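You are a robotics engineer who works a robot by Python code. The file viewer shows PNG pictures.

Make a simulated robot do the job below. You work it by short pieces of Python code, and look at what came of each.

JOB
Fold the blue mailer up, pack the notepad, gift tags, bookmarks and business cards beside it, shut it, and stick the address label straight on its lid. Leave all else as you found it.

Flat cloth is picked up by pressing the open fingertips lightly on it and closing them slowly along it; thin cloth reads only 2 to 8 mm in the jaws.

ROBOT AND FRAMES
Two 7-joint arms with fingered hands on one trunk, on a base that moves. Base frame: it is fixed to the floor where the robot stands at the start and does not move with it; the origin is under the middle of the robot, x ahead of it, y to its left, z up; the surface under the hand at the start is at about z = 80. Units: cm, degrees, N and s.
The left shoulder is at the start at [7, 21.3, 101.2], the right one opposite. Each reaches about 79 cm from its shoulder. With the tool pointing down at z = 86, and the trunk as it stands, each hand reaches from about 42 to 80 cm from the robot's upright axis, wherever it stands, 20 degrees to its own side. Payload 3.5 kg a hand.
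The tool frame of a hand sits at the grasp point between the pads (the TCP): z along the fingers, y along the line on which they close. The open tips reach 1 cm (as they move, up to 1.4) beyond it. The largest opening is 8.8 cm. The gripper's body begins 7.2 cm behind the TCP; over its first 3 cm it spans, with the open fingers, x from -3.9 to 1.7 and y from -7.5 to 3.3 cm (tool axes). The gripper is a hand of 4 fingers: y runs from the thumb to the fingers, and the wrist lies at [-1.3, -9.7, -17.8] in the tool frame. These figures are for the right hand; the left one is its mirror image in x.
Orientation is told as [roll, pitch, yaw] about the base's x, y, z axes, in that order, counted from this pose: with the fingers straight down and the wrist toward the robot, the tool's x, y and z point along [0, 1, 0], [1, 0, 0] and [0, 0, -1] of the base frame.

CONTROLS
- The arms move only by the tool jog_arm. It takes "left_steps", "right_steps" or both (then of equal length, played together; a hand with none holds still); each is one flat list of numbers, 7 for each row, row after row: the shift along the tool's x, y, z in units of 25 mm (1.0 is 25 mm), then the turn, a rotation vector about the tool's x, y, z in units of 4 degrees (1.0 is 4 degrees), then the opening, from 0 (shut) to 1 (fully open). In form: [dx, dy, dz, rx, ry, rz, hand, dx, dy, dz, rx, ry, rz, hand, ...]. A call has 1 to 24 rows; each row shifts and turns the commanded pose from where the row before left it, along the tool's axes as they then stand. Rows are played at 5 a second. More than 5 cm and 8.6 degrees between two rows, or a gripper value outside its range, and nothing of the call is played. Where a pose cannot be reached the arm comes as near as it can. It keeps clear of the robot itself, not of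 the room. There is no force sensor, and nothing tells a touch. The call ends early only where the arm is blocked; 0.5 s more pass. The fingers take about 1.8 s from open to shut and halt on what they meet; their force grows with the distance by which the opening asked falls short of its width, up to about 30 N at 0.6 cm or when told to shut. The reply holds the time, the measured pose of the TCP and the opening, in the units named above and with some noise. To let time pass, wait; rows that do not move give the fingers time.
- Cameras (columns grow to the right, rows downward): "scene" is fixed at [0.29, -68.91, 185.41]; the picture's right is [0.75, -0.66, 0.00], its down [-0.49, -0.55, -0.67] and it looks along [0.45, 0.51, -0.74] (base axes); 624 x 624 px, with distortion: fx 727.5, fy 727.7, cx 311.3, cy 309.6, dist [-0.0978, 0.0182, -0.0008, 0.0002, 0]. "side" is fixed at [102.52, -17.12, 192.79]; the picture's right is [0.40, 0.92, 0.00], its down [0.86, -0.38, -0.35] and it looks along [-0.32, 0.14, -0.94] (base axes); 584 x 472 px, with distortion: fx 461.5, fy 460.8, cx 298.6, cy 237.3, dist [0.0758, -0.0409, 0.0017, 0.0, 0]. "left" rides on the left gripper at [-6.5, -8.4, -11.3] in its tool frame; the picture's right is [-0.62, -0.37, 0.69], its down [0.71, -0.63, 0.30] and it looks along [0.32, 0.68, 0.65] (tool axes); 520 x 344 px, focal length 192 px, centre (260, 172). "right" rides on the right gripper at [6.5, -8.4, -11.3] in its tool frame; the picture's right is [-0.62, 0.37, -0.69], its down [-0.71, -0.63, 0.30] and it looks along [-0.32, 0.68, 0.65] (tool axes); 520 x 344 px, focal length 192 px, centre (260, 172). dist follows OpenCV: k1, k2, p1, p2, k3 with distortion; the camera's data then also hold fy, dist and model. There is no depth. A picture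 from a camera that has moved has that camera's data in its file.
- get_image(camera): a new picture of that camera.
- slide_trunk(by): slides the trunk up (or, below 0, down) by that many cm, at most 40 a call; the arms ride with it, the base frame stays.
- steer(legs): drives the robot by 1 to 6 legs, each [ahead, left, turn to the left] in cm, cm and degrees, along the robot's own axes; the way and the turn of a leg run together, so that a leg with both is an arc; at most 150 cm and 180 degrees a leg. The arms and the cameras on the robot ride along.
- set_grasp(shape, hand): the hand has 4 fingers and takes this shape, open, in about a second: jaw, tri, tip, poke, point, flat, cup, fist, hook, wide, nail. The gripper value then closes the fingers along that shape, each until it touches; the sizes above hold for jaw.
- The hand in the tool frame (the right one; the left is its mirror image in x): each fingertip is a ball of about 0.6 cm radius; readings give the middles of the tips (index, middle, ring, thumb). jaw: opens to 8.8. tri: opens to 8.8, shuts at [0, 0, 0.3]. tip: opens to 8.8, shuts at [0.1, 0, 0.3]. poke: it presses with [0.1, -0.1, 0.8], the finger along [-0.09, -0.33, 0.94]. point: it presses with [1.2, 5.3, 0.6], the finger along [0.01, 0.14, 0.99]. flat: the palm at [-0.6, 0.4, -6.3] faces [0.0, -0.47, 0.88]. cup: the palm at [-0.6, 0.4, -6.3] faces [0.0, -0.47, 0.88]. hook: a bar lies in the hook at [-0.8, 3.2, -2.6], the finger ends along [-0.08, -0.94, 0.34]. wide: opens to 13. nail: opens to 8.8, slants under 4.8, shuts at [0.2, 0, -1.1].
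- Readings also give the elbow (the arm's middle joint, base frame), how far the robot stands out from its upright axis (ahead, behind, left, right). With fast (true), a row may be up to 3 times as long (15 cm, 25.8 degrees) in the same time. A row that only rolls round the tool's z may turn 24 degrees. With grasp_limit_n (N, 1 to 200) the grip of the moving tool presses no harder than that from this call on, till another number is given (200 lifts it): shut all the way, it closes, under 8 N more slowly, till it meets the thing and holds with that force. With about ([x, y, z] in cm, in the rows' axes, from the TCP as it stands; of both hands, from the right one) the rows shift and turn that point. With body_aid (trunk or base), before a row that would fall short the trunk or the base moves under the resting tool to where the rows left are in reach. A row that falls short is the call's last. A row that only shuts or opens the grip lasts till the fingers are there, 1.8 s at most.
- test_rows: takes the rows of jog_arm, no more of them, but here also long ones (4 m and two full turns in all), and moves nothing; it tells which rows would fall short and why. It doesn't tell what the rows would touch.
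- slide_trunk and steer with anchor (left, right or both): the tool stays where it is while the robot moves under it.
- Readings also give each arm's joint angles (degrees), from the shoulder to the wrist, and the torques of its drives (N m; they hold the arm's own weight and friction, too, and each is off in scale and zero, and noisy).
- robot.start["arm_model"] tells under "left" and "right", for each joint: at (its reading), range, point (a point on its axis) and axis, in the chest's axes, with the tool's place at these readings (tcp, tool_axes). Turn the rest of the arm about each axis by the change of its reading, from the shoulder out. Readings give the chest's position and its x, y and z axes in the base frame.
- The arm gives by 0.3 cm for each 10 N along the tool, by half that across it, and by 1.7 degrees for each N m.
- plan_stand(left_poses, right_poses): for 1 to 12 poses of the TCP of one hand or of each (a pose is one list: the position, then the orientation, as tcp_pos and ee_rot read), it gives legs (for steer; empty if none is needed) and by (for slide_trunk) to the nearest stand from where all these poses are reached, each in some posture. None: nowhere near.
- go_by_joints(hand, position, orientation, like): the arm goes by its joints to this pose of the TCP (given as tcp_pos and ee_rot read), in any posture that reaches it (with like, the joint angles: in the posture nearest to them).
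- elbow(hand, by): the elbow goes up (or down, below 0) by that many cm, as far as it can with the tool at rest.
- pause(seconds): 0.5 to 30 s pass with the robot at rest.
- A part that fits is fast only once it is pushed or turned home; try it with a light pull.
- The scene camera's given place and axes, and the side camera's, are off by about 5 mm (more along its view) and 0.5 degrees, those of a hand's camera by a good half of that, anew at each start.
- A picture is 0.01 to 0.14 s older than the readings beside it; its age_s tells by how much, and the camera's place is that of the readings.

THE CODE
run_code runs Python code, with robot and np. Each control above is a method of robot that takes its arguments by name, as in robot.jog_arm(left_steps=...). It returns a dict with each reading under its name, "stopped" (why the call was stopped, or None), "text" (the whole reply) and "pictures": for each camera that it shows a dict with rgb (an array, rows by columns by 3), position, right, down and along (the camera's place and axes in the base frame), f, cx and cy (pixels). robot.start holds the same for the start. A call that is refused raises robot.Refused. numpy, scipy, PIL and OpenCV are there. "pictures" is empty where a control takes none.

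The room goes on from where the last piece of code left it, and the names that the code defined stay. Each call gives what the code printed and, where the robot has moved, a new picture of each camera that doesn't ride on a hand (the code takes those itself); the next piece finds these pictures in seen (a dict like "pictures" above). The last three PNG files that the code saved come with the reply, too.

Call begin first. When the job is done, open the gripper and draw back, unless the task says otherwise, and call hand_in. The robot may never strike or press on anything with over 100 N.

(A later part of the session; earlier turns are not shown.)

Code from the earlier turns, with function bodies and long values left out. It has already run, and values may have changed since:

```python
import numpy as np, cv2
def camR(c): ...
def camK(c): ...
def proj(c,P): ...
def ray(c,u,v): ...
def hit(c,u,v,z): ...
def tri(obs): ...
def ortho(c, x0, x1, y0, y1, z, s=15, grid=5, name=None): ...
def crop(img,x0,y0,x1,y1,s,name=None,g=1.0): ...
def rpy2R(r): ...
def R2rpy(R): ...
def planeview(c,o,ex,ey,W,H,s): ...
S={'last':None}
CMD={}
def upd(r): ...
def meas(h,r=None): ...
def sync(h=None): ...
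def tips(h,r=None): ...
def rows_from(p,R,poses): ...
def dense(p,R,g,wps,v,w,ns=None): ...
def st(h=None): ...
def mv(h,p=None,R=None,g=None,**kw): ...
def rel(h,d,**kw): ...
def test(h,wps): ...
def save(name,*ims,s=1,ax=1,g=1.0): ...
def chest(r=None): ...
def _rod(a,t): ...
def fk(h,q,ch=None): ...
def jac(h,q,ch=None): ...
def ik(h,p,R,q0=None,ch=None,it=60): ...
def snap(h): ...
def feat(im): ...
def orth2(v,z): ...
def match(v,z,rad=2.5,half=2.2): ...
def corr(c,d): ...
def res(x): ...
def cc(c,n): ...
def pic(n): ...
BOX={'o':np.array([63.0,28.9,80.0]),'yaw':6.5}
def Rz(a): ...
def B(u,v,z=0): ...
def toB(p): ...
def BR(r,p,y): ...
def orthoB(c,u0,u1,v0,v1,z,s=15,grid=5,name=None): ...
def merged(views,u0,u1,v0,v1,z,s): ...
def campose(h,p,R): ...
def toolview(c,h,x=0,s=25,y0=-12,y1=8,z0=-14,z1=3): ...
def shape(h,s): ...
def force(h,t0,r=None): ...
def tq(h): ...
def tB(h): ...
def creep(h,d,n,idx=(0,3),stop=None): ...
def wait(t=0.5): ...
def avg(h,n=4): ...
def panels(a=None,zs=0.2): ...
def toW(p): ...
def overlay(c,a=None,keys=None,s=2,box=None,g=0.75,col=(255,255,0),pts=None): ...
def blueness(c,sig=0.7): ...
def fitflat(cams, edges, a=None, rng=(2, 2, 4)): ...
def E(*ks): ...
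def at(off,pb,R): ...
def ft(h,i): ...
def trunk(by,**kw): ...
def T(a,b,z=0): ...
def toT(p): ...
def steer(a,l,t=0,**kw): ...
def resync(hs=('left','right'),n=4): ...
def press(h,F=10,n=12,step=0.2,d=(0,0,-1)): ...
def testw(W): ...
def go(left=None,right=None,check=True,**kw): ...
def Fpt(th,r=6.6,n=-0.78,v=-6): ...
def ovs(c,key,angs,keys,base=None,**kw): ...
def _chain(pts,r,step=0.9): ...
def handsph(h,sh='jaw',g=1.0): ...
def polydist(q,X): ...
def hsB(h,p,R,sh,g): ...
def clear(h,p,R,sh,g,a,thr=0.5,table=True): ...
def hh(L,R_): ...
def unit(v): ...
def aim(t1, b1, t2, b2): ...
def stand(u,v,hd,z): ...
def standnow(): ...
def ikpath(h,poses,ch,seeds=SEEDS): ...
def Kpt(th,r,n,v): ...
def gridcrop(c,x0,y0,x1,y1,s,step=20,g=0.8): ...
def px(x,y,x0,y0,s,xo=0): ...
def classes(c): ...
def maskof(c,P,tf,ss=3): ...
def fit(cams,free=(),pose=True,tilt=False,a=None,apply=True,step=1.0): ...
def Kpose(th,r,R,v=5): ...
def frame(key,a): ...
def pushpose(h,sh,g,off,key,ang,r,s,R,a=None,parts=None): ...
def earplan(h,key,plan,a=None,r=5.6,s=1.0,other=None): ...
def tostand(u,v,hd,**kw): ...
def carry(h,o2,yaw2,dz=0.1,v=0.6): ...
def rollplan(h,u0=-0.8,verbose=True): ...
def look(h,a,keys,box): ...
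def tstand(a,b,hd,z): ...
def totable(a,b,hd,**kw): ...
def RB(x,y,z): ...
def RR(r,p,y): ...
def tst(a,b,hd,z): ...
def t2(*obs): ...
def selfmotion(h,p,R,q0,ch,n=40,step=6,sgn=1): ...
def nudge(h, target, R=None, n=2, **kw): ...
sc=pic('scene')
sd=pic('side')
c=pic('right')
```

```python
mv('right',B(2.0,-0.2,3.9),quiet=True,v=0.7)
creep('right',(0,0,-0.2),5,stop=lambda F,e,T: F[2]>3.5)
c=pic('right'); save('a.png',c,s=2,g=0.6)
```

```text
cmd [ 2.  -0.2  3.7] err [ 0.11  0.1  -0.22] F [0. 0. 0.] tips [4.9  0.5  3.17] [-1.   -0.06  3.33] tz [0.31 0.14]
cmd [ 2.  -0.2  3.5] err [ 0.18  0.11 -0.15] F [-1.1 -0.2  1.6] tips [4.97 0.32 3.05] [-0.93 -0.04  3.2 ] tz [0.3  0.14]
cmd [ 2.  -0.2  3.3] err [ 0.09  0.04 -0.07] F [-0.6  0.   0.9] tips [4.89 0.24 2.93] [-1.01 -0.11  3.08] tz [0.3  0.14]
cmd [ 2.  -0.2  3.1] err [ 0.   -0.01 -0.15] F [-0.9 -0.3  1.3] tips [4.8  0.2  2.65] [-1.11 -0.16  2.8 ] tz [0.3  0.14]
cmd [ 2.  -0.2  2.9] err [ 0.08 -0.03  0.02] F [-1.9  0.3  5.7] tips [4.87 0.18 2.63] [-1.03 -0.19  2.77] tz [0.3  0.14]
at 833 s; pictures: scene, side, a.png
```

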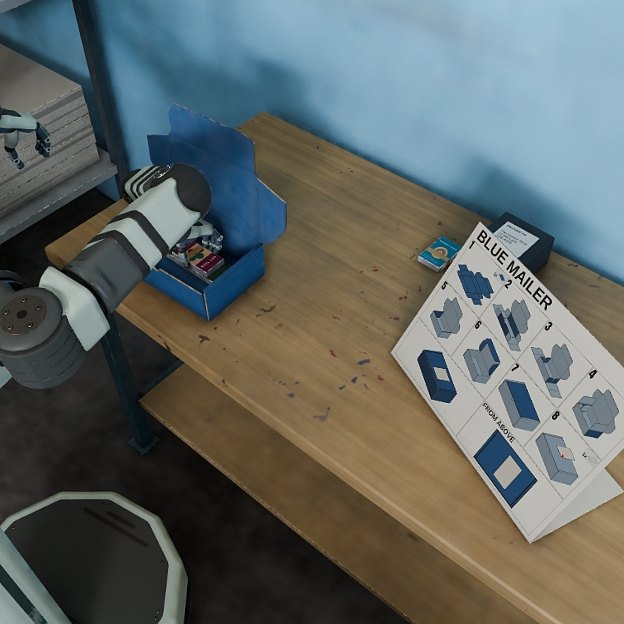

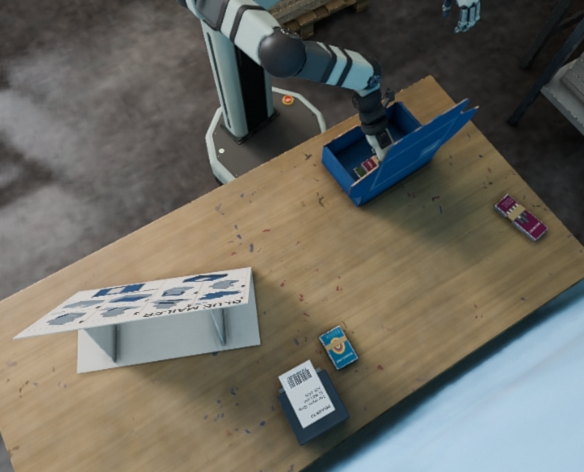

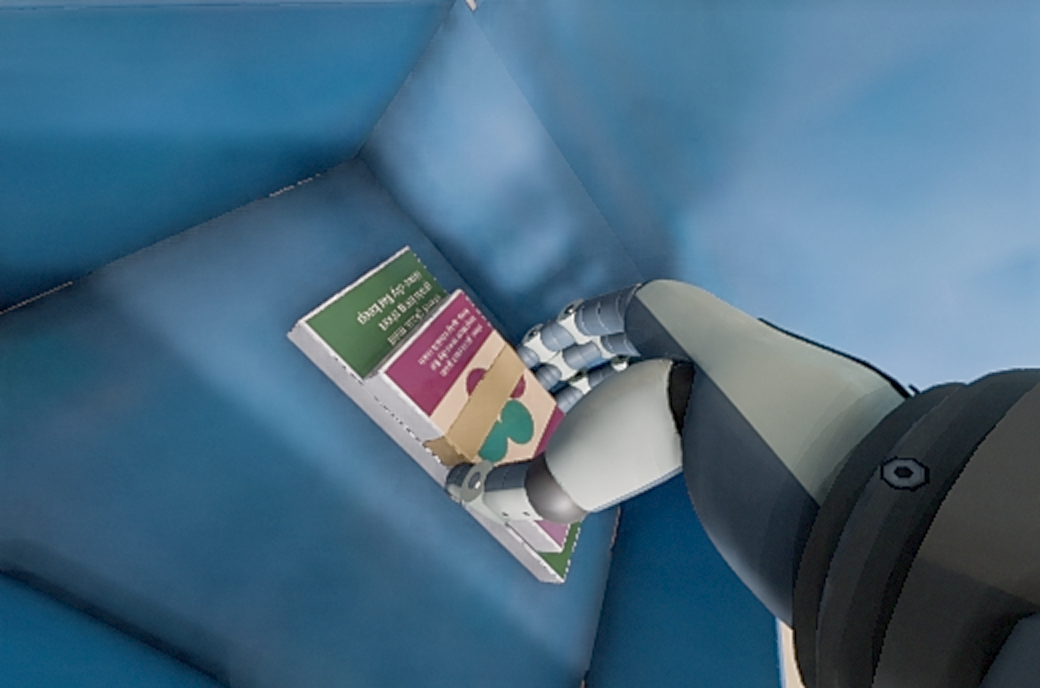

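```python
mv('right',None,None,0.74); wait(0.5)
rel('right',Rz(BOX['yaw'])@[0,0,5],v=1.5); rel('right',Rz(BOX['yaw'])@[-6,0,9],v=2.5)
c=pic('right'); save('a.png',orthoB(c,-10,10,-14,14,1.7,s=25,grid=2),orthoB(c,-10,10,-14,14,3.2,s=25,grid=2),g=0.6)
off=(-0.9,8.7,-1.4)
for pit in (30,35,40):
    R=BR(0,pit,0)
    print(pit,[clear('right',at(off,(u,-0.3,1.05),R),R,'flat',1,{},1.2,False) for u in (-2.5,1.3)],testw({'right':[(at(off,(-2.5,-0.3,14),R),R,1),(at(off,(-2.5,-0.3,1.05),R),R,1),(at(off,(1.3,-0.3,1.05),R),R,1)]}))
```

```text
R [54.55 29.67 82.72] [ 0.  -0.1 11.2] w 6.53 err [ 0.02  0.02 -0.18] 0.2 q [98, 6, 55, 83, 54, 26, -4]
R [54.55 29.72 87.74] [ 0.  -0.1 11.2] w 6.54 err [ 0.02  0.07 -0.16] 0.2 q [103, 8, 59, 87, 60, 22, -3]
R [48.7  28.45 96.74] [ 0.  -0.1 11.2] w 6.54 err [ 0.05 -0.02 -0.16] 0.2 q [119, 9, 63, 105, 70, 15, 12]
30 ['F:thumb0.2', ''] every row is in reach
35 ['F:thumb1.0', ''] every row is in reach
40 ['', ''] every row is in reach
at 838 s; pictures: scene, side, a.png
```

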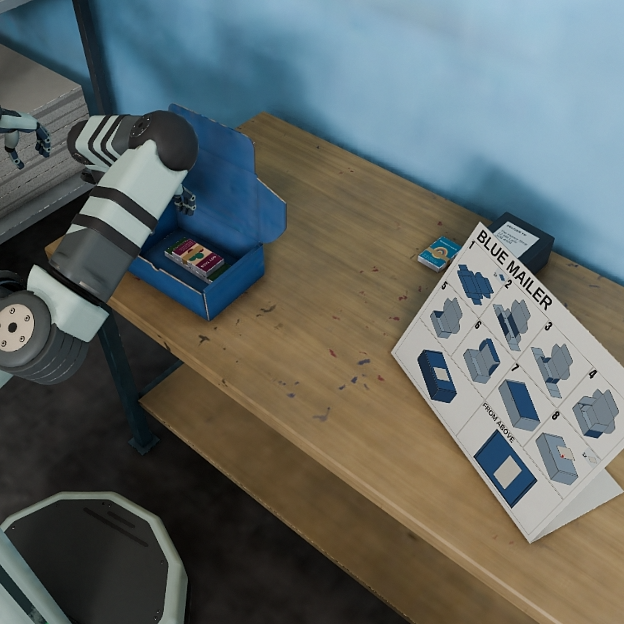

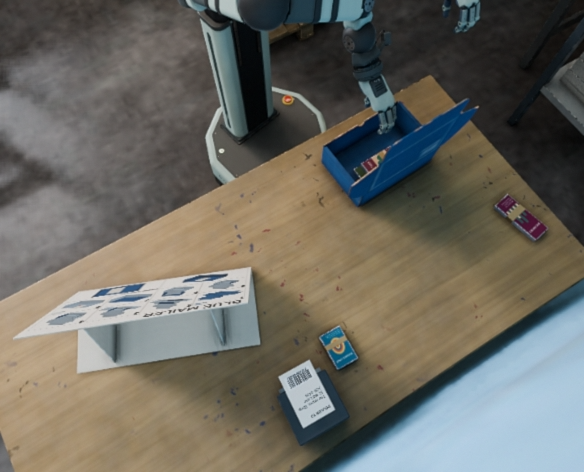

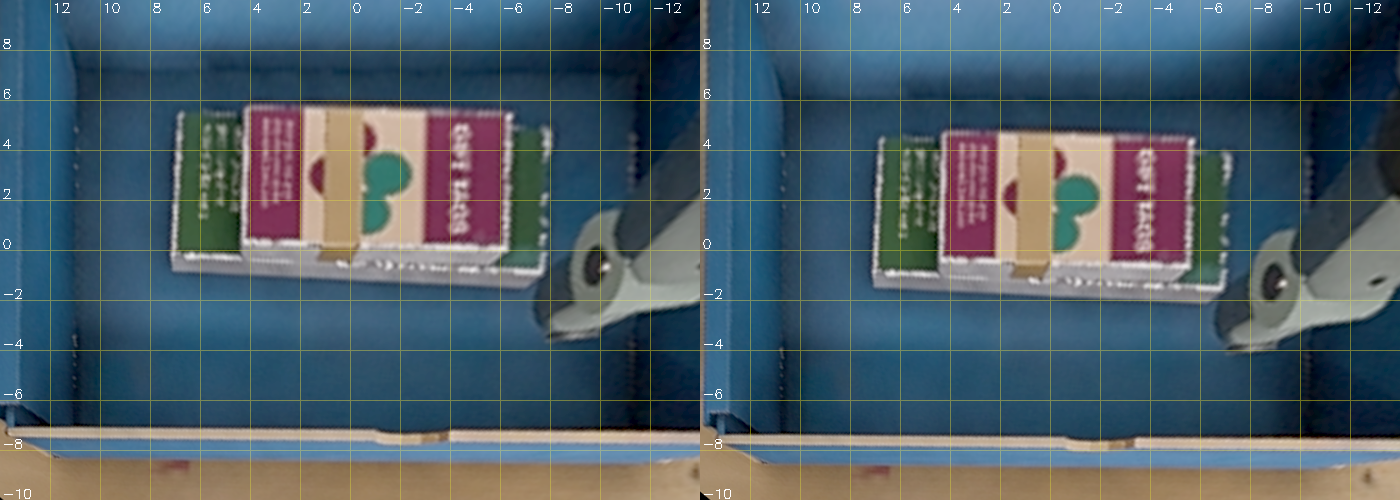

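```python
mv('right',B(-6,0,19),quiet=True)
shape('right','flat')
R=BR(0,38,0)
go(right=[(at(off,(-2.3,-0.8,14),R),R,1),(at(off,(-2.3,-0.8,3),R),R,1)],v=2.5)
print(tB('right'), S['last']['right_fingertips'])
e=tB('right')[1]-np.array([-2.3,-0.8,3]); print(e)
mv('right',at(off,np.array((-2.0,-0.8,1.12))-e,R),v=0.8,quiet=True); print(tB('right'))
mv('right',at(off,np.array((0.2,-0.8,1.12))-e,R),v=0.4,quiet=True); print(tB('right'))
c=pic('right'); sc=pic('scene'); save('a.png',c,s=2,g=0.6); save('b.png',overlay(sc,box=(100,90,300,330),s=3))
```

```text
R [42.77 27.65 87.13] [-0.3 38.1 11.2] w 8.03 err [ 0.08  0.07 -0.12] 0.3 q [105, 7, 58, 84, 62, -19, -4]
[[-2.36  1.13  3.83]
 [-1.97 -0.71  2.89]
 [-2.24 -2.66  3.63]
 [-3.71  3.5   7.36]] [[0.99, 7.99, -2.08], [-0.85, 8.88, -1.57], [-2.8, 8.21, -1.98], [3.35, 4.74, -4.03]]
[ 0.33  0.09 -0.11]
[[-2.33  1.06  1.96]
 [-1.94 -0.78  1.02]
 [-2.22 -2.73  1.76]
 [-3.69  3.44  5.48]]
[[-0.26  1.01  2.09]
 [ 0.13 -0.84  1.14]
 [-0.14 -2.78  1.89]
 [-1.62  3.38  5.61]]
at 845 s; pictures: scene, side, a.png, b.png
```

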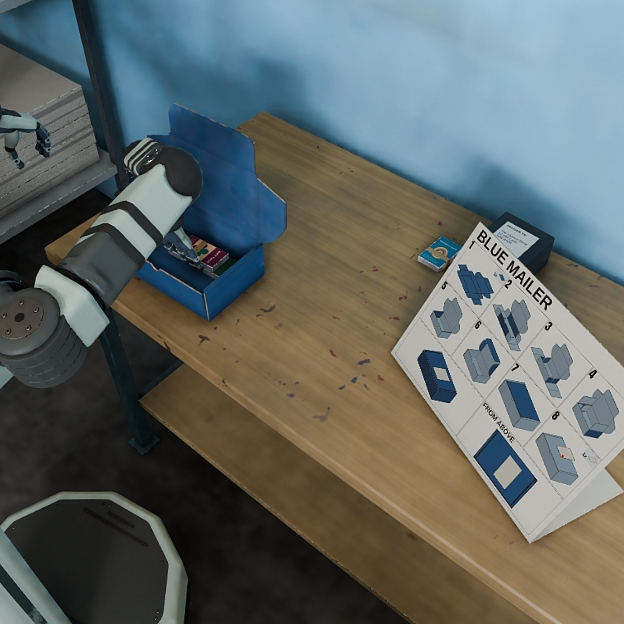

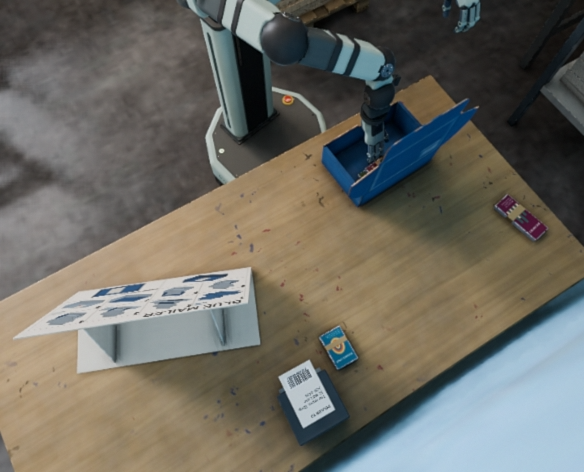

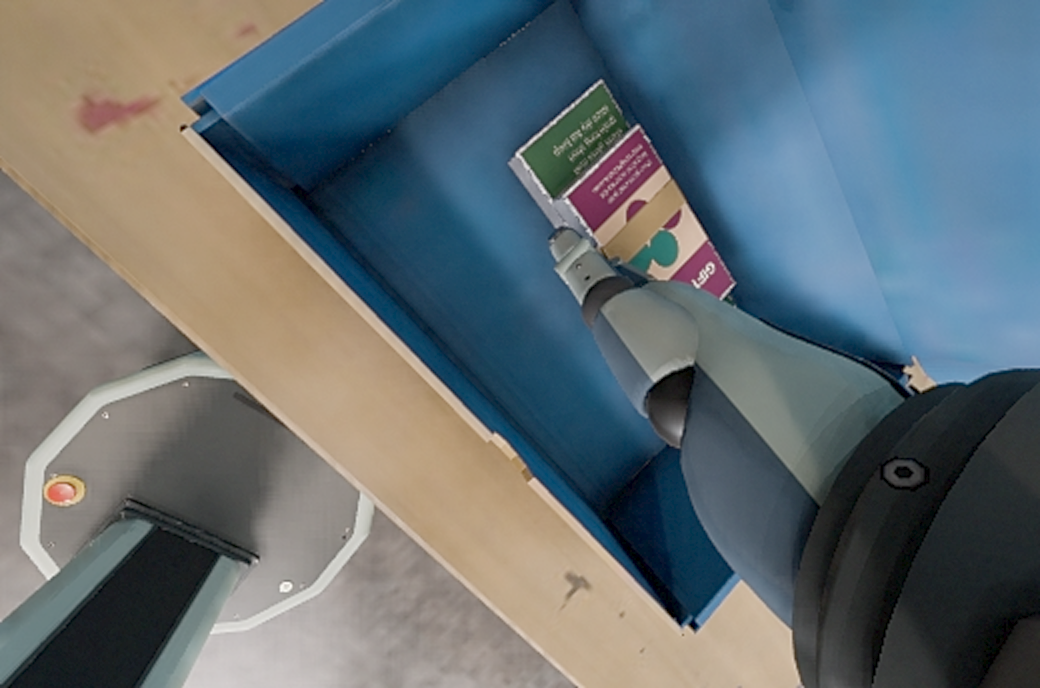

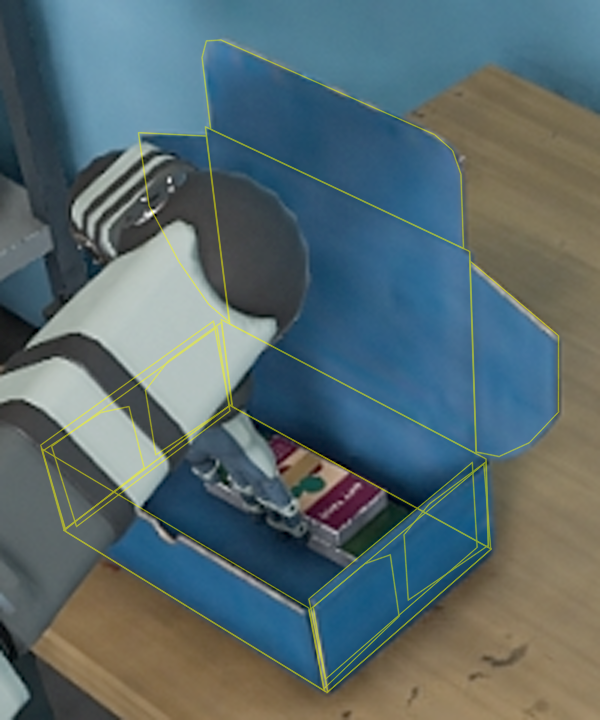

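```python
mv('right',at(off,np.array((1.5,-0.8,1.12))-e,R),v=0.4,quiet=True); print(tB('right'))
go(right=[(at(off,np.array((0.5,-0.8,1.6))-e,R),R,1),(at(off,(-1,-0.8,13),R),R,1),(B(-6,0,18),BR(0,10,0),1)],v=2)
shape('right','jaw')
c=pic('right'); save('a.png',orthoB(c,-10,10,-14,14,1.7,s=25,grid=2),orthoB(c,-10,10,-14,14,7.9,s=25,grid=2),g=0.6)
save('b.png',c,s=2,g=0.6)
```

```text
[[ 1.11  1.05  2.22]
 [ 1.34 -0.81  1.26]
 [ 1.22 -2.74  2.01]
 [-0.25  3.42  5.75]]
R [46.76 28.36 97.96] [ 0.1  9.9 11.3] w 8.03 err [ 0.11  0.08 -0.04] 0.2 q [123, 9, 62, 103, 66, 0, 10]
at 850 s; pictures: scene, side, a.png, b.png
```

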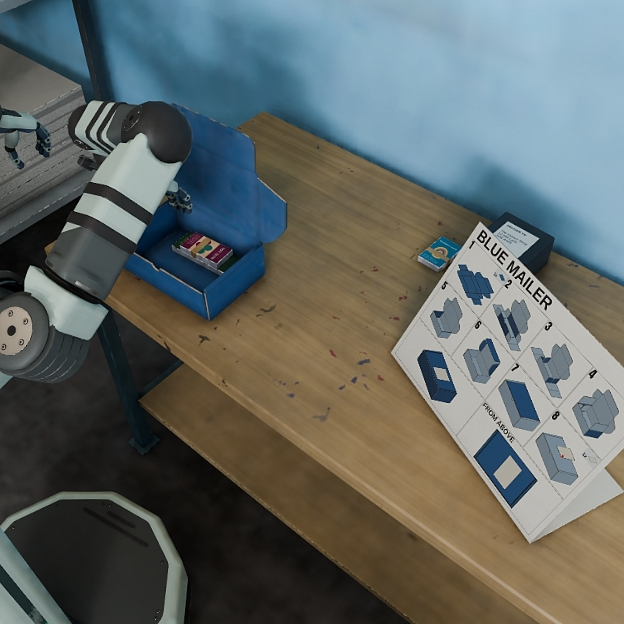

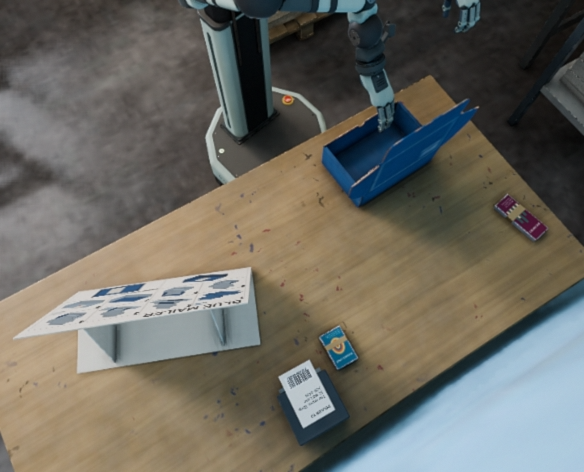

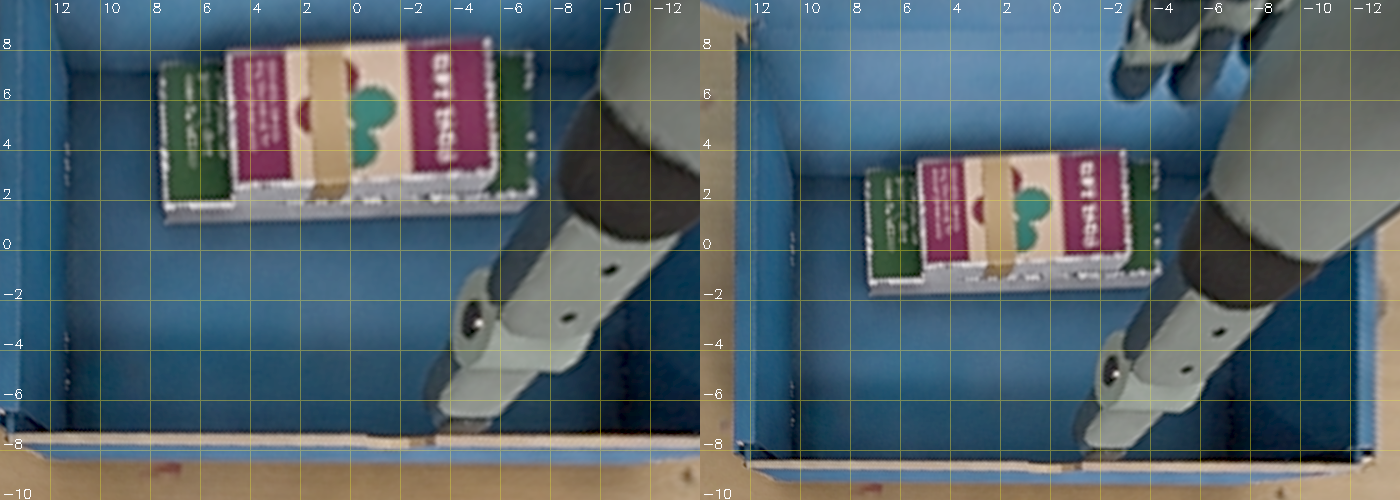

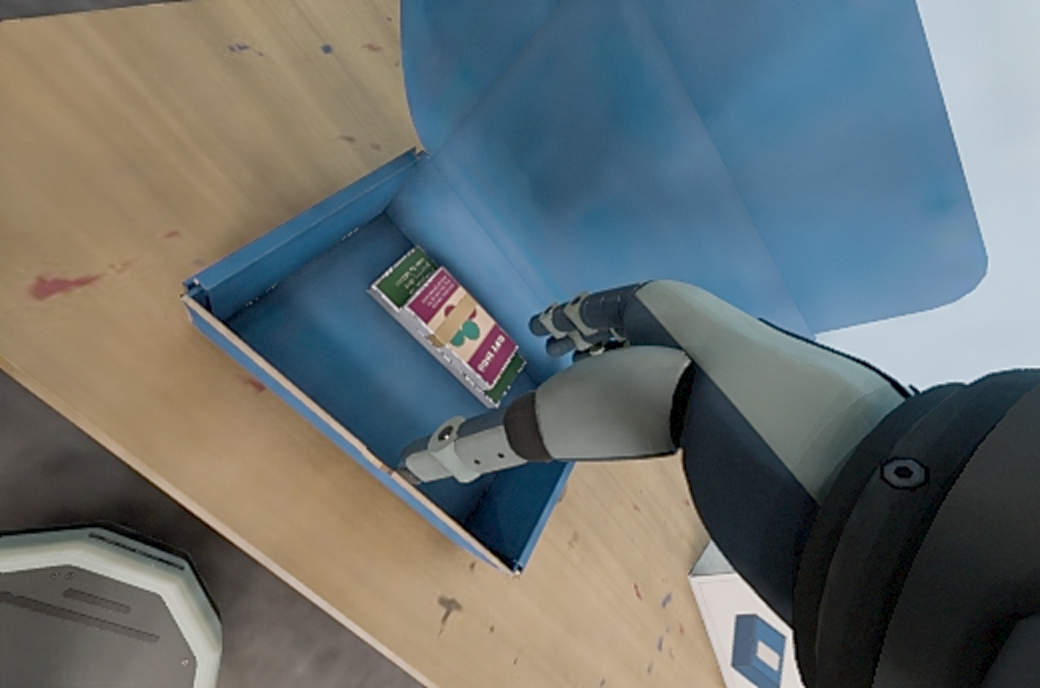

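```python
q0=S['last']['left_joint angles']
for a,b,hd in [(-30,-25,-45),(-30,-15,-45),(-30,-15,-30),(-30,-5,-30),(-30,-15,-15),(-30,-5,-15),(-35,-10,-30),(-30,5,-30),(-35,-5,-45),(-30,-10,-55)]:
    ch=tst(a,b,hd,115); out=[]
    for P,y in (([82.6,56,81.3],-74),([82.6,56,92],-74),(B(-2.5,0,1.6),11)):
        q,e=ik('left',np.array(P),rpy2R([0,0,y]),[100,40,40,80,30,0,-30],ch,it=100)
        out.append('%.1f %s el%s'%(e,q.round().astype(int).tolist(),fk('left',q,ch)[2][3].round().astype(int).tolist()))
    print((a,b,hd),' | '.join(out))
```

```text
(-30, -25, -45) 9.4 [70, 61, 60, 11, 23, -83, -126] el[51, 52, 108] | 3.4 [91, 61, 38, 9, 25, -85, -121] el[52, 52, 113] | 0.0 [114, 5, 21, 140, 63, 35, 82] el[48, 25, 124]
(-30, -15, -45) 5.3 [75, 52, 55, 12, 25, -72, -120] el[52, 57, 108] | 0.8 [89, 55, 38, 11, 0, -78, -92] el[52, 58, 112] | 0.0 [113, 3, 34, 122, 67, 20, 70] el[46, 34, 124]
(-30, -15, -30) 13.6 [80, 32, 53, 11, 39, -75, -128] el[48, 58, 109] | 7.7 [83, 36, 36, 6, -43, -78, -51] el[48, 61, 110] | 0.0 [109, -7, 44, 108, 68, 17, 55] el[43, 39, 123]
(-30, -5, -30) 13.1 [80, 20, 54, 6, 44, -66, -127] el[47, 62, 108] | 8.6 [81, 24, 33, 2, -34, -74, -51] el[47, 65, 109] | 0.0 [100, -16, 52, 79, 75, 12, 39] el[40, 45, 118]
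(-30, -15, -15) 36.3 [72, 4, 57, 2, 47, -88, -132] el[42, 55, 104] | 14.3 [90, 20, 39, 8, 17, -83, -98] el[43, 63, 113] | 0.0 [101, -16, 56, 91, 74, 21, 36] el[41, 45, 119]
(-30, -5, -15) 26.2 [84, 4, 27, 14, 13, -81, -95] el[42, 65, 110] | 23.0 [94, 2, 48, 12, 68, -73, -137] el[42, 64, 115] | 3.0 [76, -23, 90, 48, 84, 50, 1] el[36, 51, 109]
(-35, -10, -30) 67.2 [51, 13, 15, 2, -80, -98, -20] el[35, 57, 95] | 13.8 [93, 27, 34, 12, 31, -72, -112] el[43, 60, 114] | 0.0 [103, -6, 47, 88, 68, 15, 37] el[39, 44, 120]
(-30, 5, -30) 26.1 [79, 15, 15, 11, -32, -75, -49] el[45, 71, 107] | 12.4 [89, 18, 23, 8, -30, -74, -46] el[46, 72, 112] | 0.0 [53, -16, 124, 55, 22, 95, -74] el[34, 57, 99]
(-35, -5, -45) 7.4 [76, 45, 48, 14, -1, -61, -90] el[46, 63, 108] | 9.7 [80, 47, 35, 2, -52, -76, -39] el[46, 64, 109] | 0.0 [106, 3, 41, 93, 68, 12, 46] el[40, 43, 121]
(-30, -10, -55) 1.1 [66, 61, 59, 11, 0, -69, -98] el[52, 59, 107] | 0.0 [108, 68, 24, 29, 10, -69, -99] el[53, 62, 116] | 0.0 [113, 8, 31, 121, 66, 17, 73] el[46, 34, 124]
at 850 s; pictures: none, as the robot has not moved
```

```python
go(right=[(B(-8,-14,22),BR(0,0,0),0.6),(RB(47,-24,104),RR(0,0,15),0.45)],left=[(RB(47,24,104),None,0.85),([48,64,101],[0,0,-15],0.85)])
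totable(-33,-20,-15,anchor='left'); st()
print(S['last']['left_elbow'],S['last']['right_elbow'])
print(testw({'left':[([69,62,98],[0,0,-35],0.85)]}))
```

```text
L [ 48.07  64.09 101.2 ] [ -0.1   0.  -15. ] w 7.22 err [0.07 0.09 0.2 ] 0.1 q [122, 43, 45, 73, 33, -28, -79]
R [ 51.83   8.9  103.9 ] [-0.1  0.1 34.5] w 3.84 err [ 0.26  0.06 -0.1 ] 0.2 q [139, 60, 54, 123, 58, 3, -43]
leg [ 5.38 16.55] -26.2 ends at table a,b [-33. -20.]
steer None [2.28, 32.16, -6.3]
[-48.6  12.7 -17.6 116.9]
table stand [-33.48 -20.12] -14.5
L [ 47.52  64.42 101.18] [  0.   -0.3 -14.2] w 7.22 err [-0.48  0.42  0.18] 0.9 q [158, 91, 44, 126, 75, 5, -63]
R [ 47.     3.26 103.92] [-0.1  0.3  8.7] w 3.95 err [ 0.48 -0.32 -0.08] 0.3 q [139, 60, 54, 123, 58, 3, -43]
[17.28, 81.82, 117.34] [16.71, -14.98, 128.61]
every row is in reach
at 857 s; pictures: scene, side
```

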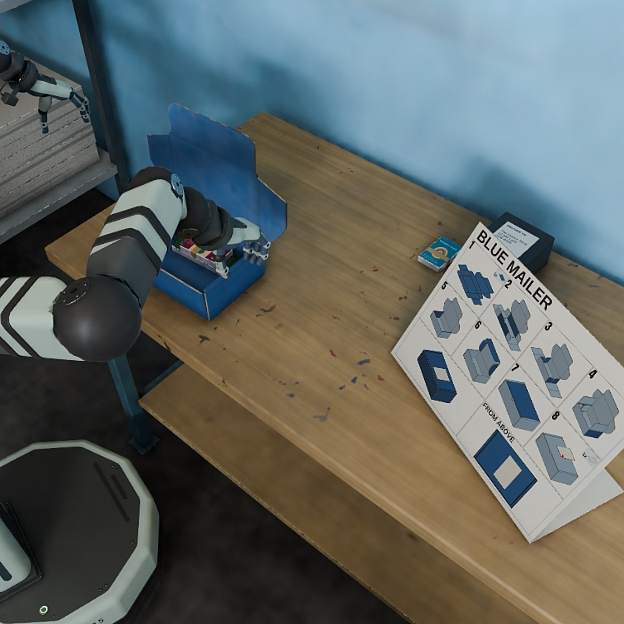

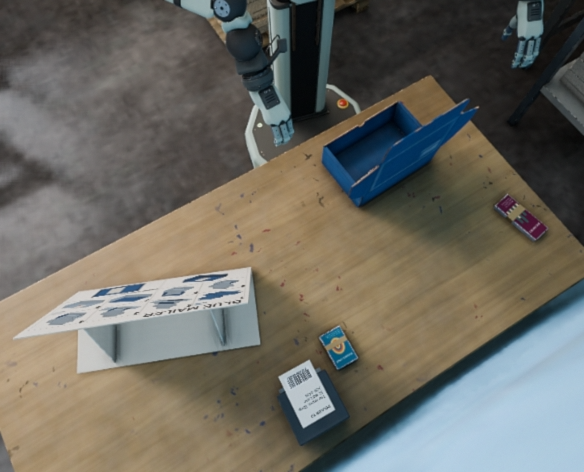

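```python
resync(n=2)
mv('left',[69,63,98],[0,0,-35],0.85)
totable(-26.5,-10,-55,anchor='left'); resync(n=2); st()
print(S['last']['left_elbow'],S['last']['right_elbow'],S['last']['chest position'])
print(testw({'left':[([80,58,91],[0,0,-74],0.85)]}))
print(testw({'left':[([80,58,91],[0,0,-74],0.85),([82.6,56,81.3],[0,0,-74],0.85)]}))
```

```text
L [68.9  62.84 97.98] [ -0.2   0.1 -34.8] w 7.22 err [-0.1  -0.16 -0.02] 0.3 q [116, 46, 43, 62, 31, -32, -84]
leg [-0.25 12.57] -40.5 ends at table a,b [-26.5 -10. ]
steer None [7.42, 43.4, -46.7]
[-41.2  22.6 -58.  116.6]
table stand [-26.64  -9.77] -54.900000000000006
L [69.06 62.89 97.86] [  0.2   0.  -35. ] w 7.22 err [ 0. -0.  0.] 0.0 q [120, 120, 92, 105, 84, 5, -96]
R [ 22.72  -7.62 103.9 ] [ -0.2   0.4 -31.8] w 3.95 err [-0.01  0.    0.  ] 0.0 q [139, 59, 54, 122, 58, 3, -43]
[40.02, 79.24, 110.65] [-12.18, -1.61, 128.39] [7.71, 43.51, 116.59]
every row is in reach
every row is in reach
at 867 s; pictures: scene, side
```

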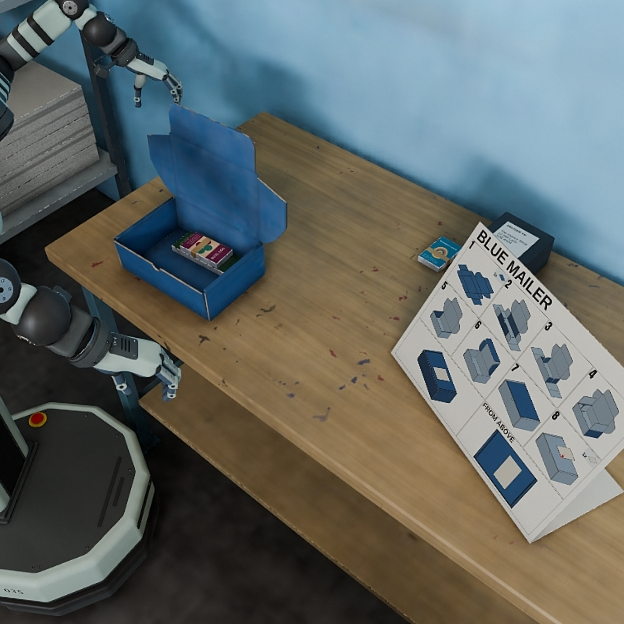

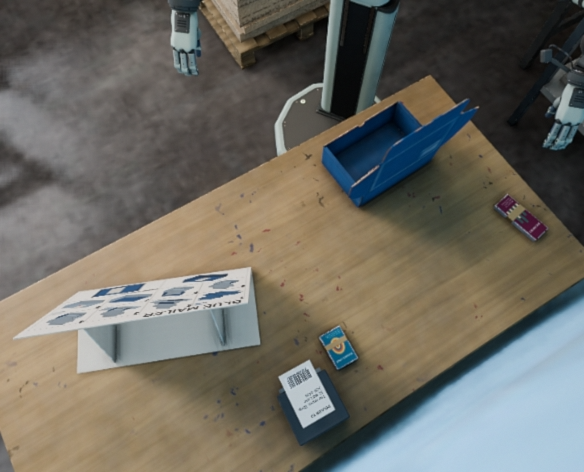

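```python
mv('left',[81,57.5,90],[0,0,-74],0.85); print(S['last']['left_elbow'])
c=pic('left'); sd=pic('side')
save('a.png',ortho(c,72,94,46,66,82,s=30,grid=2),ortho(sd,72,94,46,66,82,s=30,grid=2),g=0.7); save('b.png',c,s=2,g=0.7)
```

```text
L [80.93 57.51 90.11] [  0.   -0.1 -74.2] w 7.22 err [-0.07  0.01  0.11] 0.2 q [103, 80, 62, 42, 60, -45, -143]
[54.12, 67.0, 117.16]
at 870 s; pictures: scene, side, a.png, b.png
```

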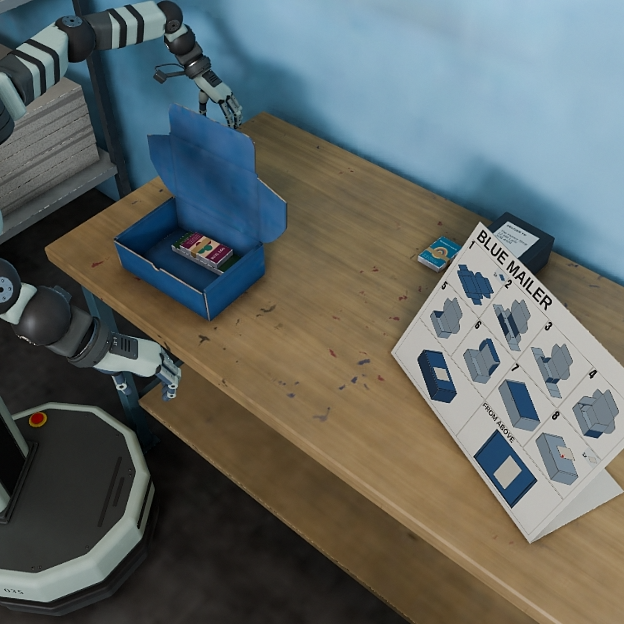

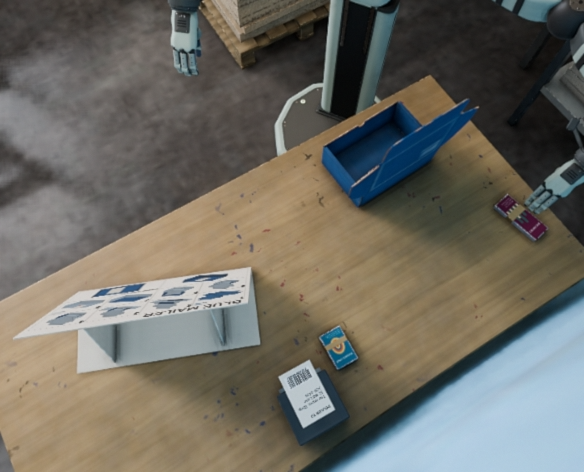

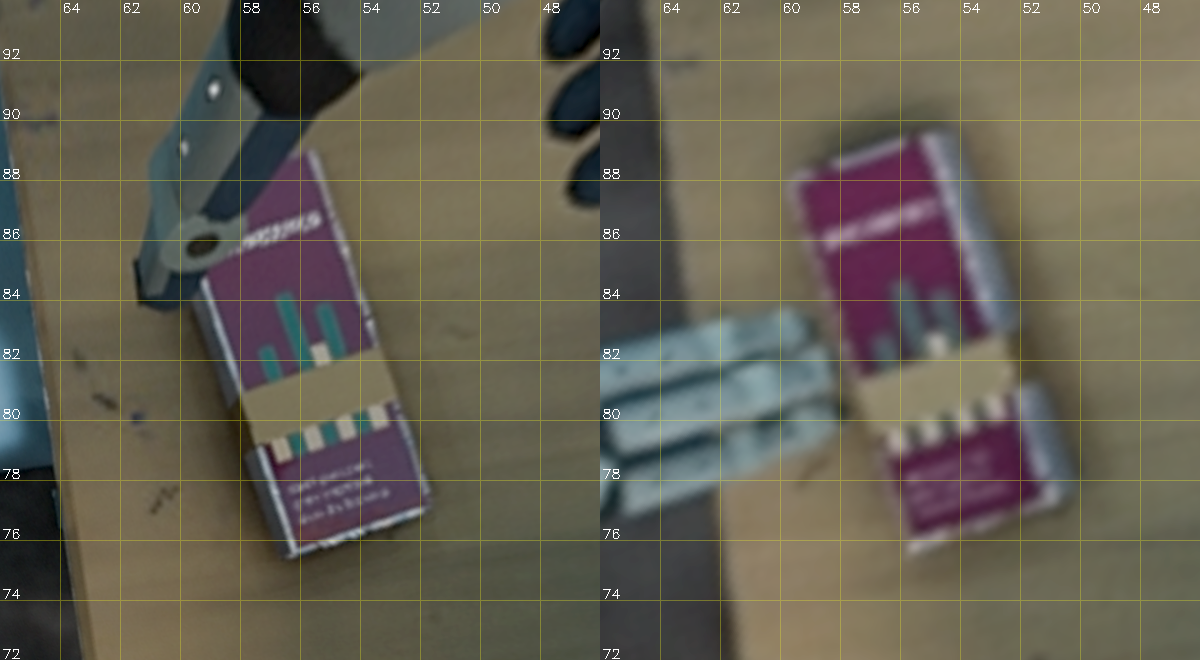

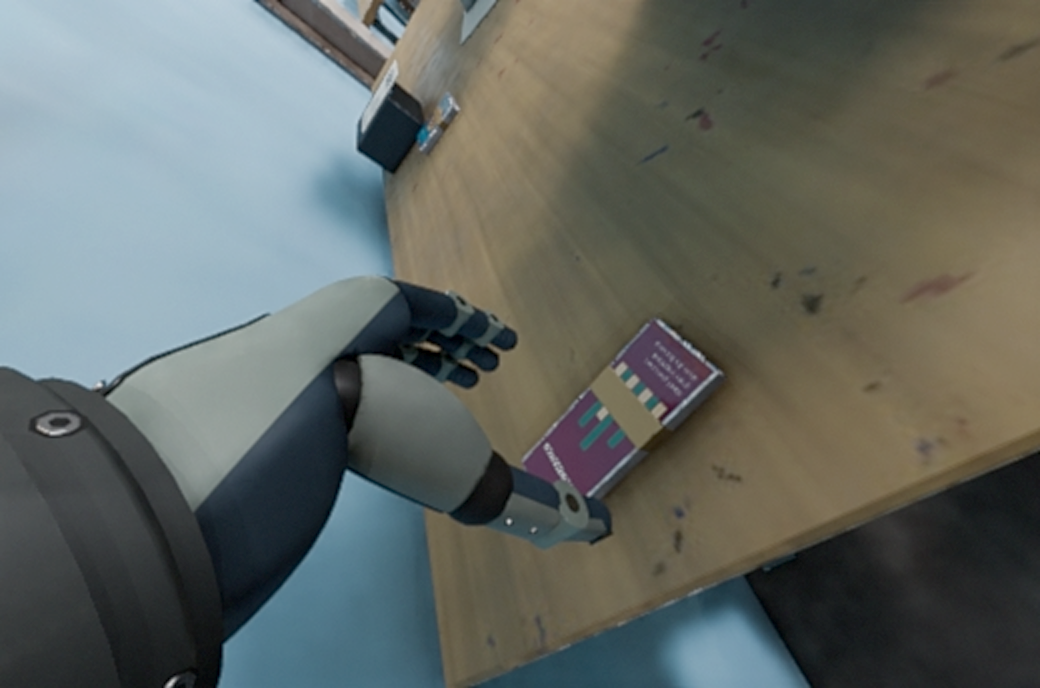

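```python
mv('left',[82.0,55.7,84],[0,0,-71.6],0.85,v=2,quiet=True)
nudge('left',[82.0,55.6,81.1],n=1,v=1); print(tips('left')); st('left')
mv('left',None,None,0.0,grasp_limit_n=12); wait(1.0); st('left'); print(tips('left'))
rel('left',[0,0,4],v=1.2)
mv('left',[76,59,93],None,0,v=2)
c=pic('left'); save('b.png',c,s=2,g=0.7)
```

```text
at [34.08 19.79  1.03] base [82.06 55.56 81.03]
[[82.95 51.28 80.82]
 [84.31 51.78 80.75]
 [85.56 52.17 80.96]
 [80.67 59.67 80.8 ]]
L [82.06 55.56 81.03] [  0.   -0.1 -71.8] w 7.22 err [ 0.   -0.11  0.03] 0.2 q [75, 75, 69, 42, 28, -48, -121]
L [82.07 55.57 81.06] [  0.1   0.1 -71.8] w 4.79 err [ 0.01 -0.1   0.06] 0.2 q [75, 75, 69, 42, 28, -48, -121]
L [82.07 55.54 81.05] [  0.1   0.1 -71.8] w 4.43 err [ 0.01 -0.13  0.05] 0.2 q [75, 75, 69, 42, 28, -48, -121]
[[82.45 52.84 80.72]
 [83.8  53.14 80.75]
 [85.01 53.67 81.01]
 [81.11 58.46 80.81]]
L [81.84 55.52 85.09] [  0.    0.1 -71.8] w 4.41 err [-0.22 -0.15  0.09] 0.2 q [89, 78, 64, 46, 39, -45, -127]
L [76.03 58.88 92.91] [  0.1   0.1 -71.8] w 4.33 err [ 0.03 -0.12 -0.09] 0.2 q [112, 96, 75, 66, 73, -25, -141]
at 878 s; pictures: scene, side, b.png
```

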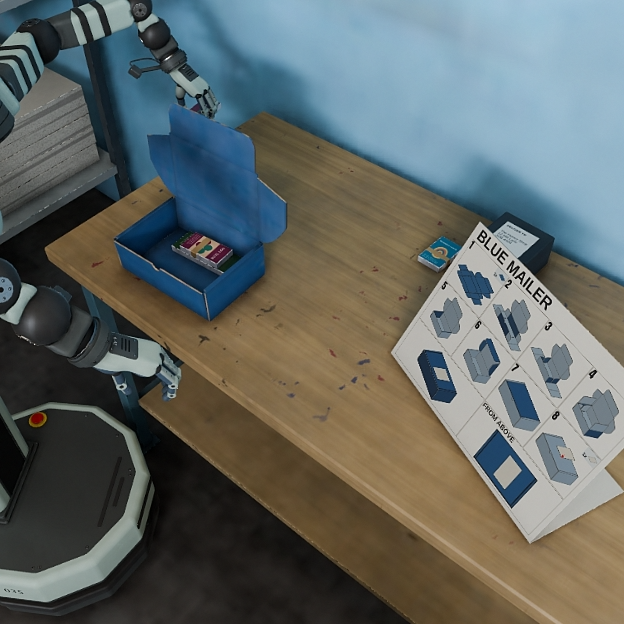

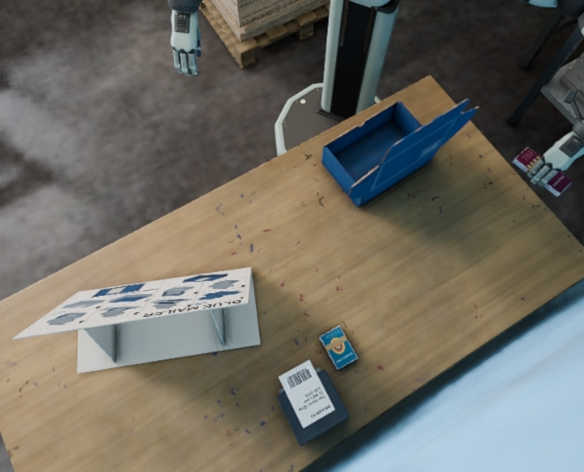

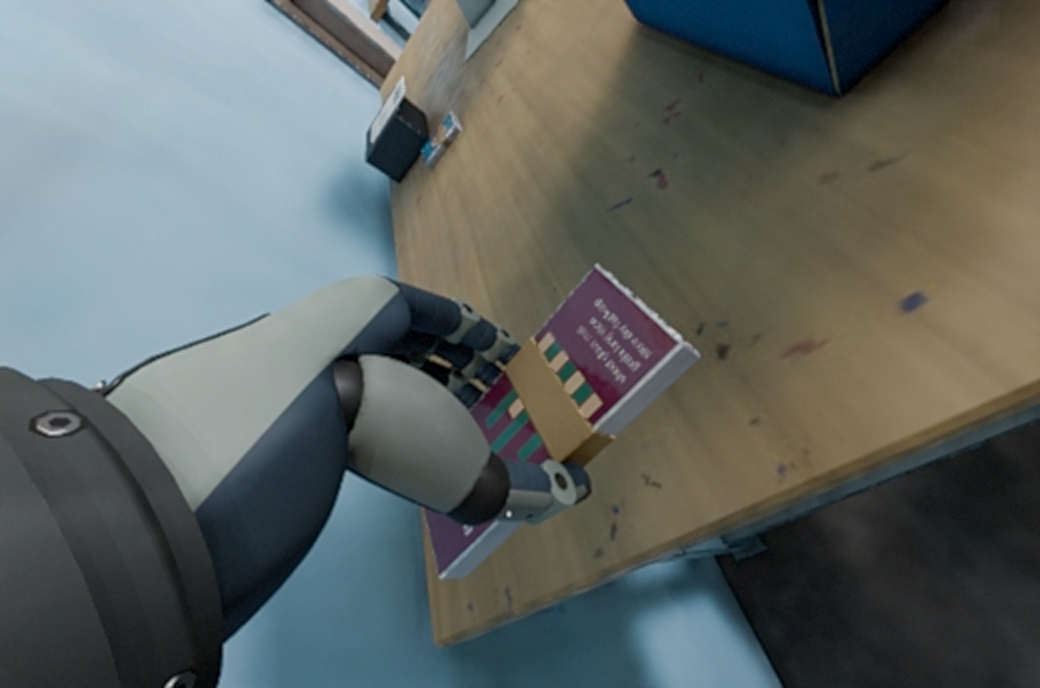

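```python
mv('left',[69,61,97],[0,0,-35],0,v=2.5)
totable(-34,-22,-15,anchor='left')
go(left=[([58,61,97],[0,0,-15],0),([48,57,97],[0,0,-5],0)],v=2.5)
tostand(-55,3,-8,anchor='left'); resync(n=3); st()
R=BR(0,0,0)
for u in (-2.5,-2.2,-2): print(u,clear('left',B(u,0,1.4),R,'jaw',0.68,{'F':87.5},1.0,False))
print(testw({'left':[(B(-3,20,16),R,0),(B(-2,0,15),R,0),(B(-2,0,1.4),R,0)]}))
```

```text
L [68.98 60.84 96.93] [  0.3   0.2 -35. ] w 4.37 err [-0.02 -0.16 -0.07] 0.4 q [106, 120, 93, 110, 72, 3, -90]
leg [  1.   -14.42] 39.900000000000006 ends at table a,b [-34. -22.]
steer None [1.84, 30.34, -7.1]
[-49.   10.7 -18.4 116.2]
table stand [-33.85 -22.08] -15.299999999999999
L [48.11 56.68 96.85] [-0.3 -0.1 -5.6] w 4.3 err [ 0.11 -0.32 -0.15] 0.7 q [109, 81, 81, 133, 72, 20, -40]
leg [-3.97 -8.94] 10.442157459117107 ends at table a,b [-39.38 -30.11]
steer None [-1.97, 21.64, 3.1]
[-55.    2.9  -8.2 116.8]
L [48.13 56.53 96.91] [ 0.  -0.1 -5.3] w 4.34 err [ 0.    0.   -0.01] 0.0 q [103, 70, 82, 107, 60, 12, -63]
R [ 46.73   0.12 103.85] [-0.1  0.3 18.1] w 3.94 err [0.   0.01 0.  ] 0.0 q [139, 60, 54, 123, 58, 3, -43]
-2.5 
-2.2 
-2 
every row is in reach
at 892 s; pictures: scene, side
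```

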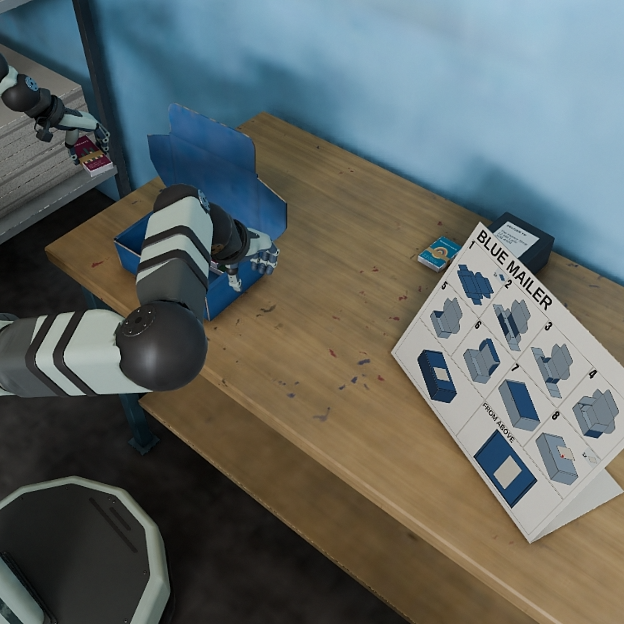

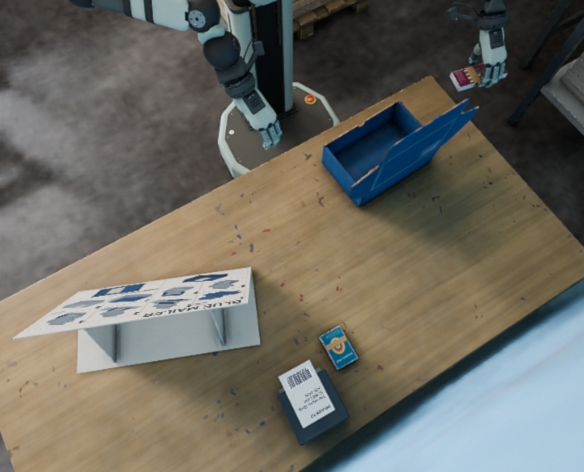

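```python
R=BR(0,0,0)
print(clear('left',B(-2.9,0,1.4),R,'jaw',0.64,{'F':87.5},1.5,False))
go(left=[(B(-3,20,16),R,0),(B(-2.5,-0.6,15),R,0),(B(-2.8,-0.6,3.0),R,0)],v=2.2)
c=pic('left'); save('a.png',c,s=2,g=0.6); print(tB('left'))
```

```text
F:thumb0.8,thumbtip1.2
L [49.91 28.17 82.79] [-0.2  0.1 11.4] w 4.35 err [ 0.   -0.15 -0.21] 0.2 q [100, 5, 54, 94, 59, 29, 8]
[[-0.14 -1.25  2.48]
 [-0.15  0.15  2.47]
 [-0.13  1.47  2.74]
 [-5.89 -0.66  2.56]]
at 897 s; pictures: scene, side, a.png
```

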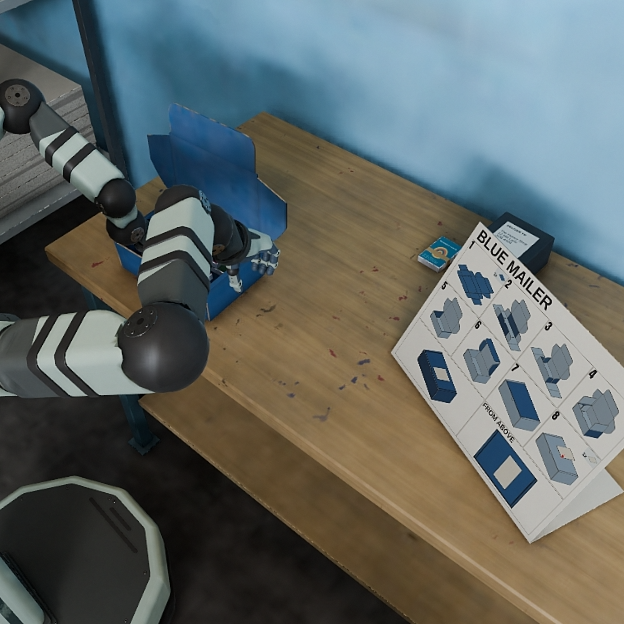

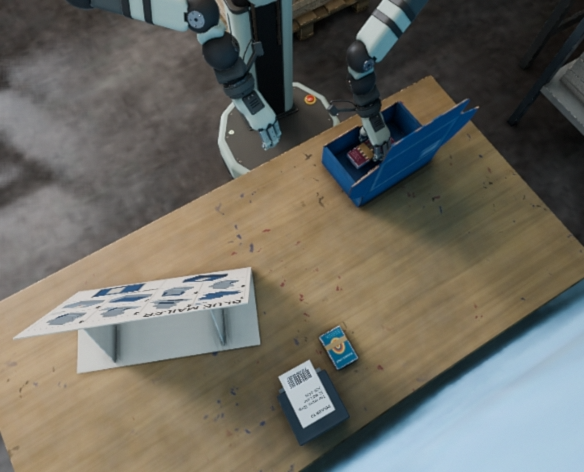

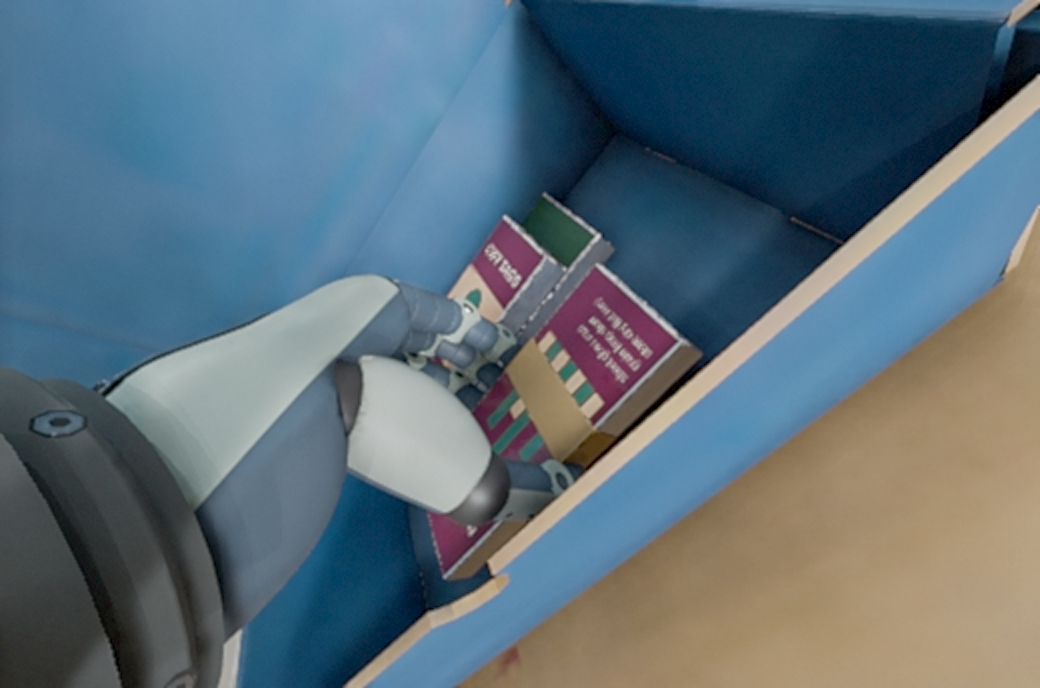

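```python
nudge('left',B(-2.8,-0.6,1.75),n=1,v=0.6)
creep('left',(0,0,-0.2),3,stop=lambda F,e,T: F[2]>3)
mv('left',None,None,0.66); wait(0.5); print(tB('left'))
rel('left',Rz(BOX['yaw'])@[0,0,4],v=1.2); rel('left',Rz(BOX['yaw'])@[-2,0,10],v=2.5)
c=pic('left'); save('a.png',orthoB(c,-10,10,-14,14,1.7,s=25,grid=2),orthoB(c,-10,10,-14,14,7.9,s=25,grid=2),g=0.6)
```

```text
at [-2.75 -0.29  1.81] base [49.9  28.63 81.81]
cmd [-2.77 -0.45  1.76] err [-0.08  0.06 -0.15] F [0. 0. 0.] tips [-0.17 -0.91  1.3 ] [-5.92 -0.3   1.38] tz [0.31 0.24]
cmd [-2.77 -0.45  1.56] err [ 0.1  -0.06 -0.12] F [0.3 0.1 0. ] tips [ 0.01 -1.03  1.13] [-5.74 -0.41  1.2 ] tz [0.31 0.24]
cmd [-2.77 -0.45  1.36] err [0.03 0.05 0.02] F [0.  0.2 0.2] tips [-0.06 -0.92  1.07] [-5.81 -0.31  1.14] tz [0.31 0.24]
L [49.89 28.5  81.38] [-0.2 -0.2 11.2] w 5.78 err [-0.01  0.03  0.02] 0.3 q [98, 4, 53, 93, 57, 31, 7]
[[ 0.73 -0.98  1.06]
 [ 0.64  0.42  1.  ]
 [ 0.71  1.82  1.33]
 [-6.34 -0.49  1.13]]
L [49.86 28.51 85.23] [-0.1  0.  11.2] w 5.8 err [-0.04  0.04 -0.13] 0.2 q [103, 6, 56, 97, 62, 28, 9]
L [47.81 28.1  95.47] [ 0.  -0.1 11.2] w 5.8 err [-0.13  0.03  0.11] 0.2 q [118, 8, 62, 107, 69, 16, 16]
at 904 s; pictures: scene, side, a.png
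```

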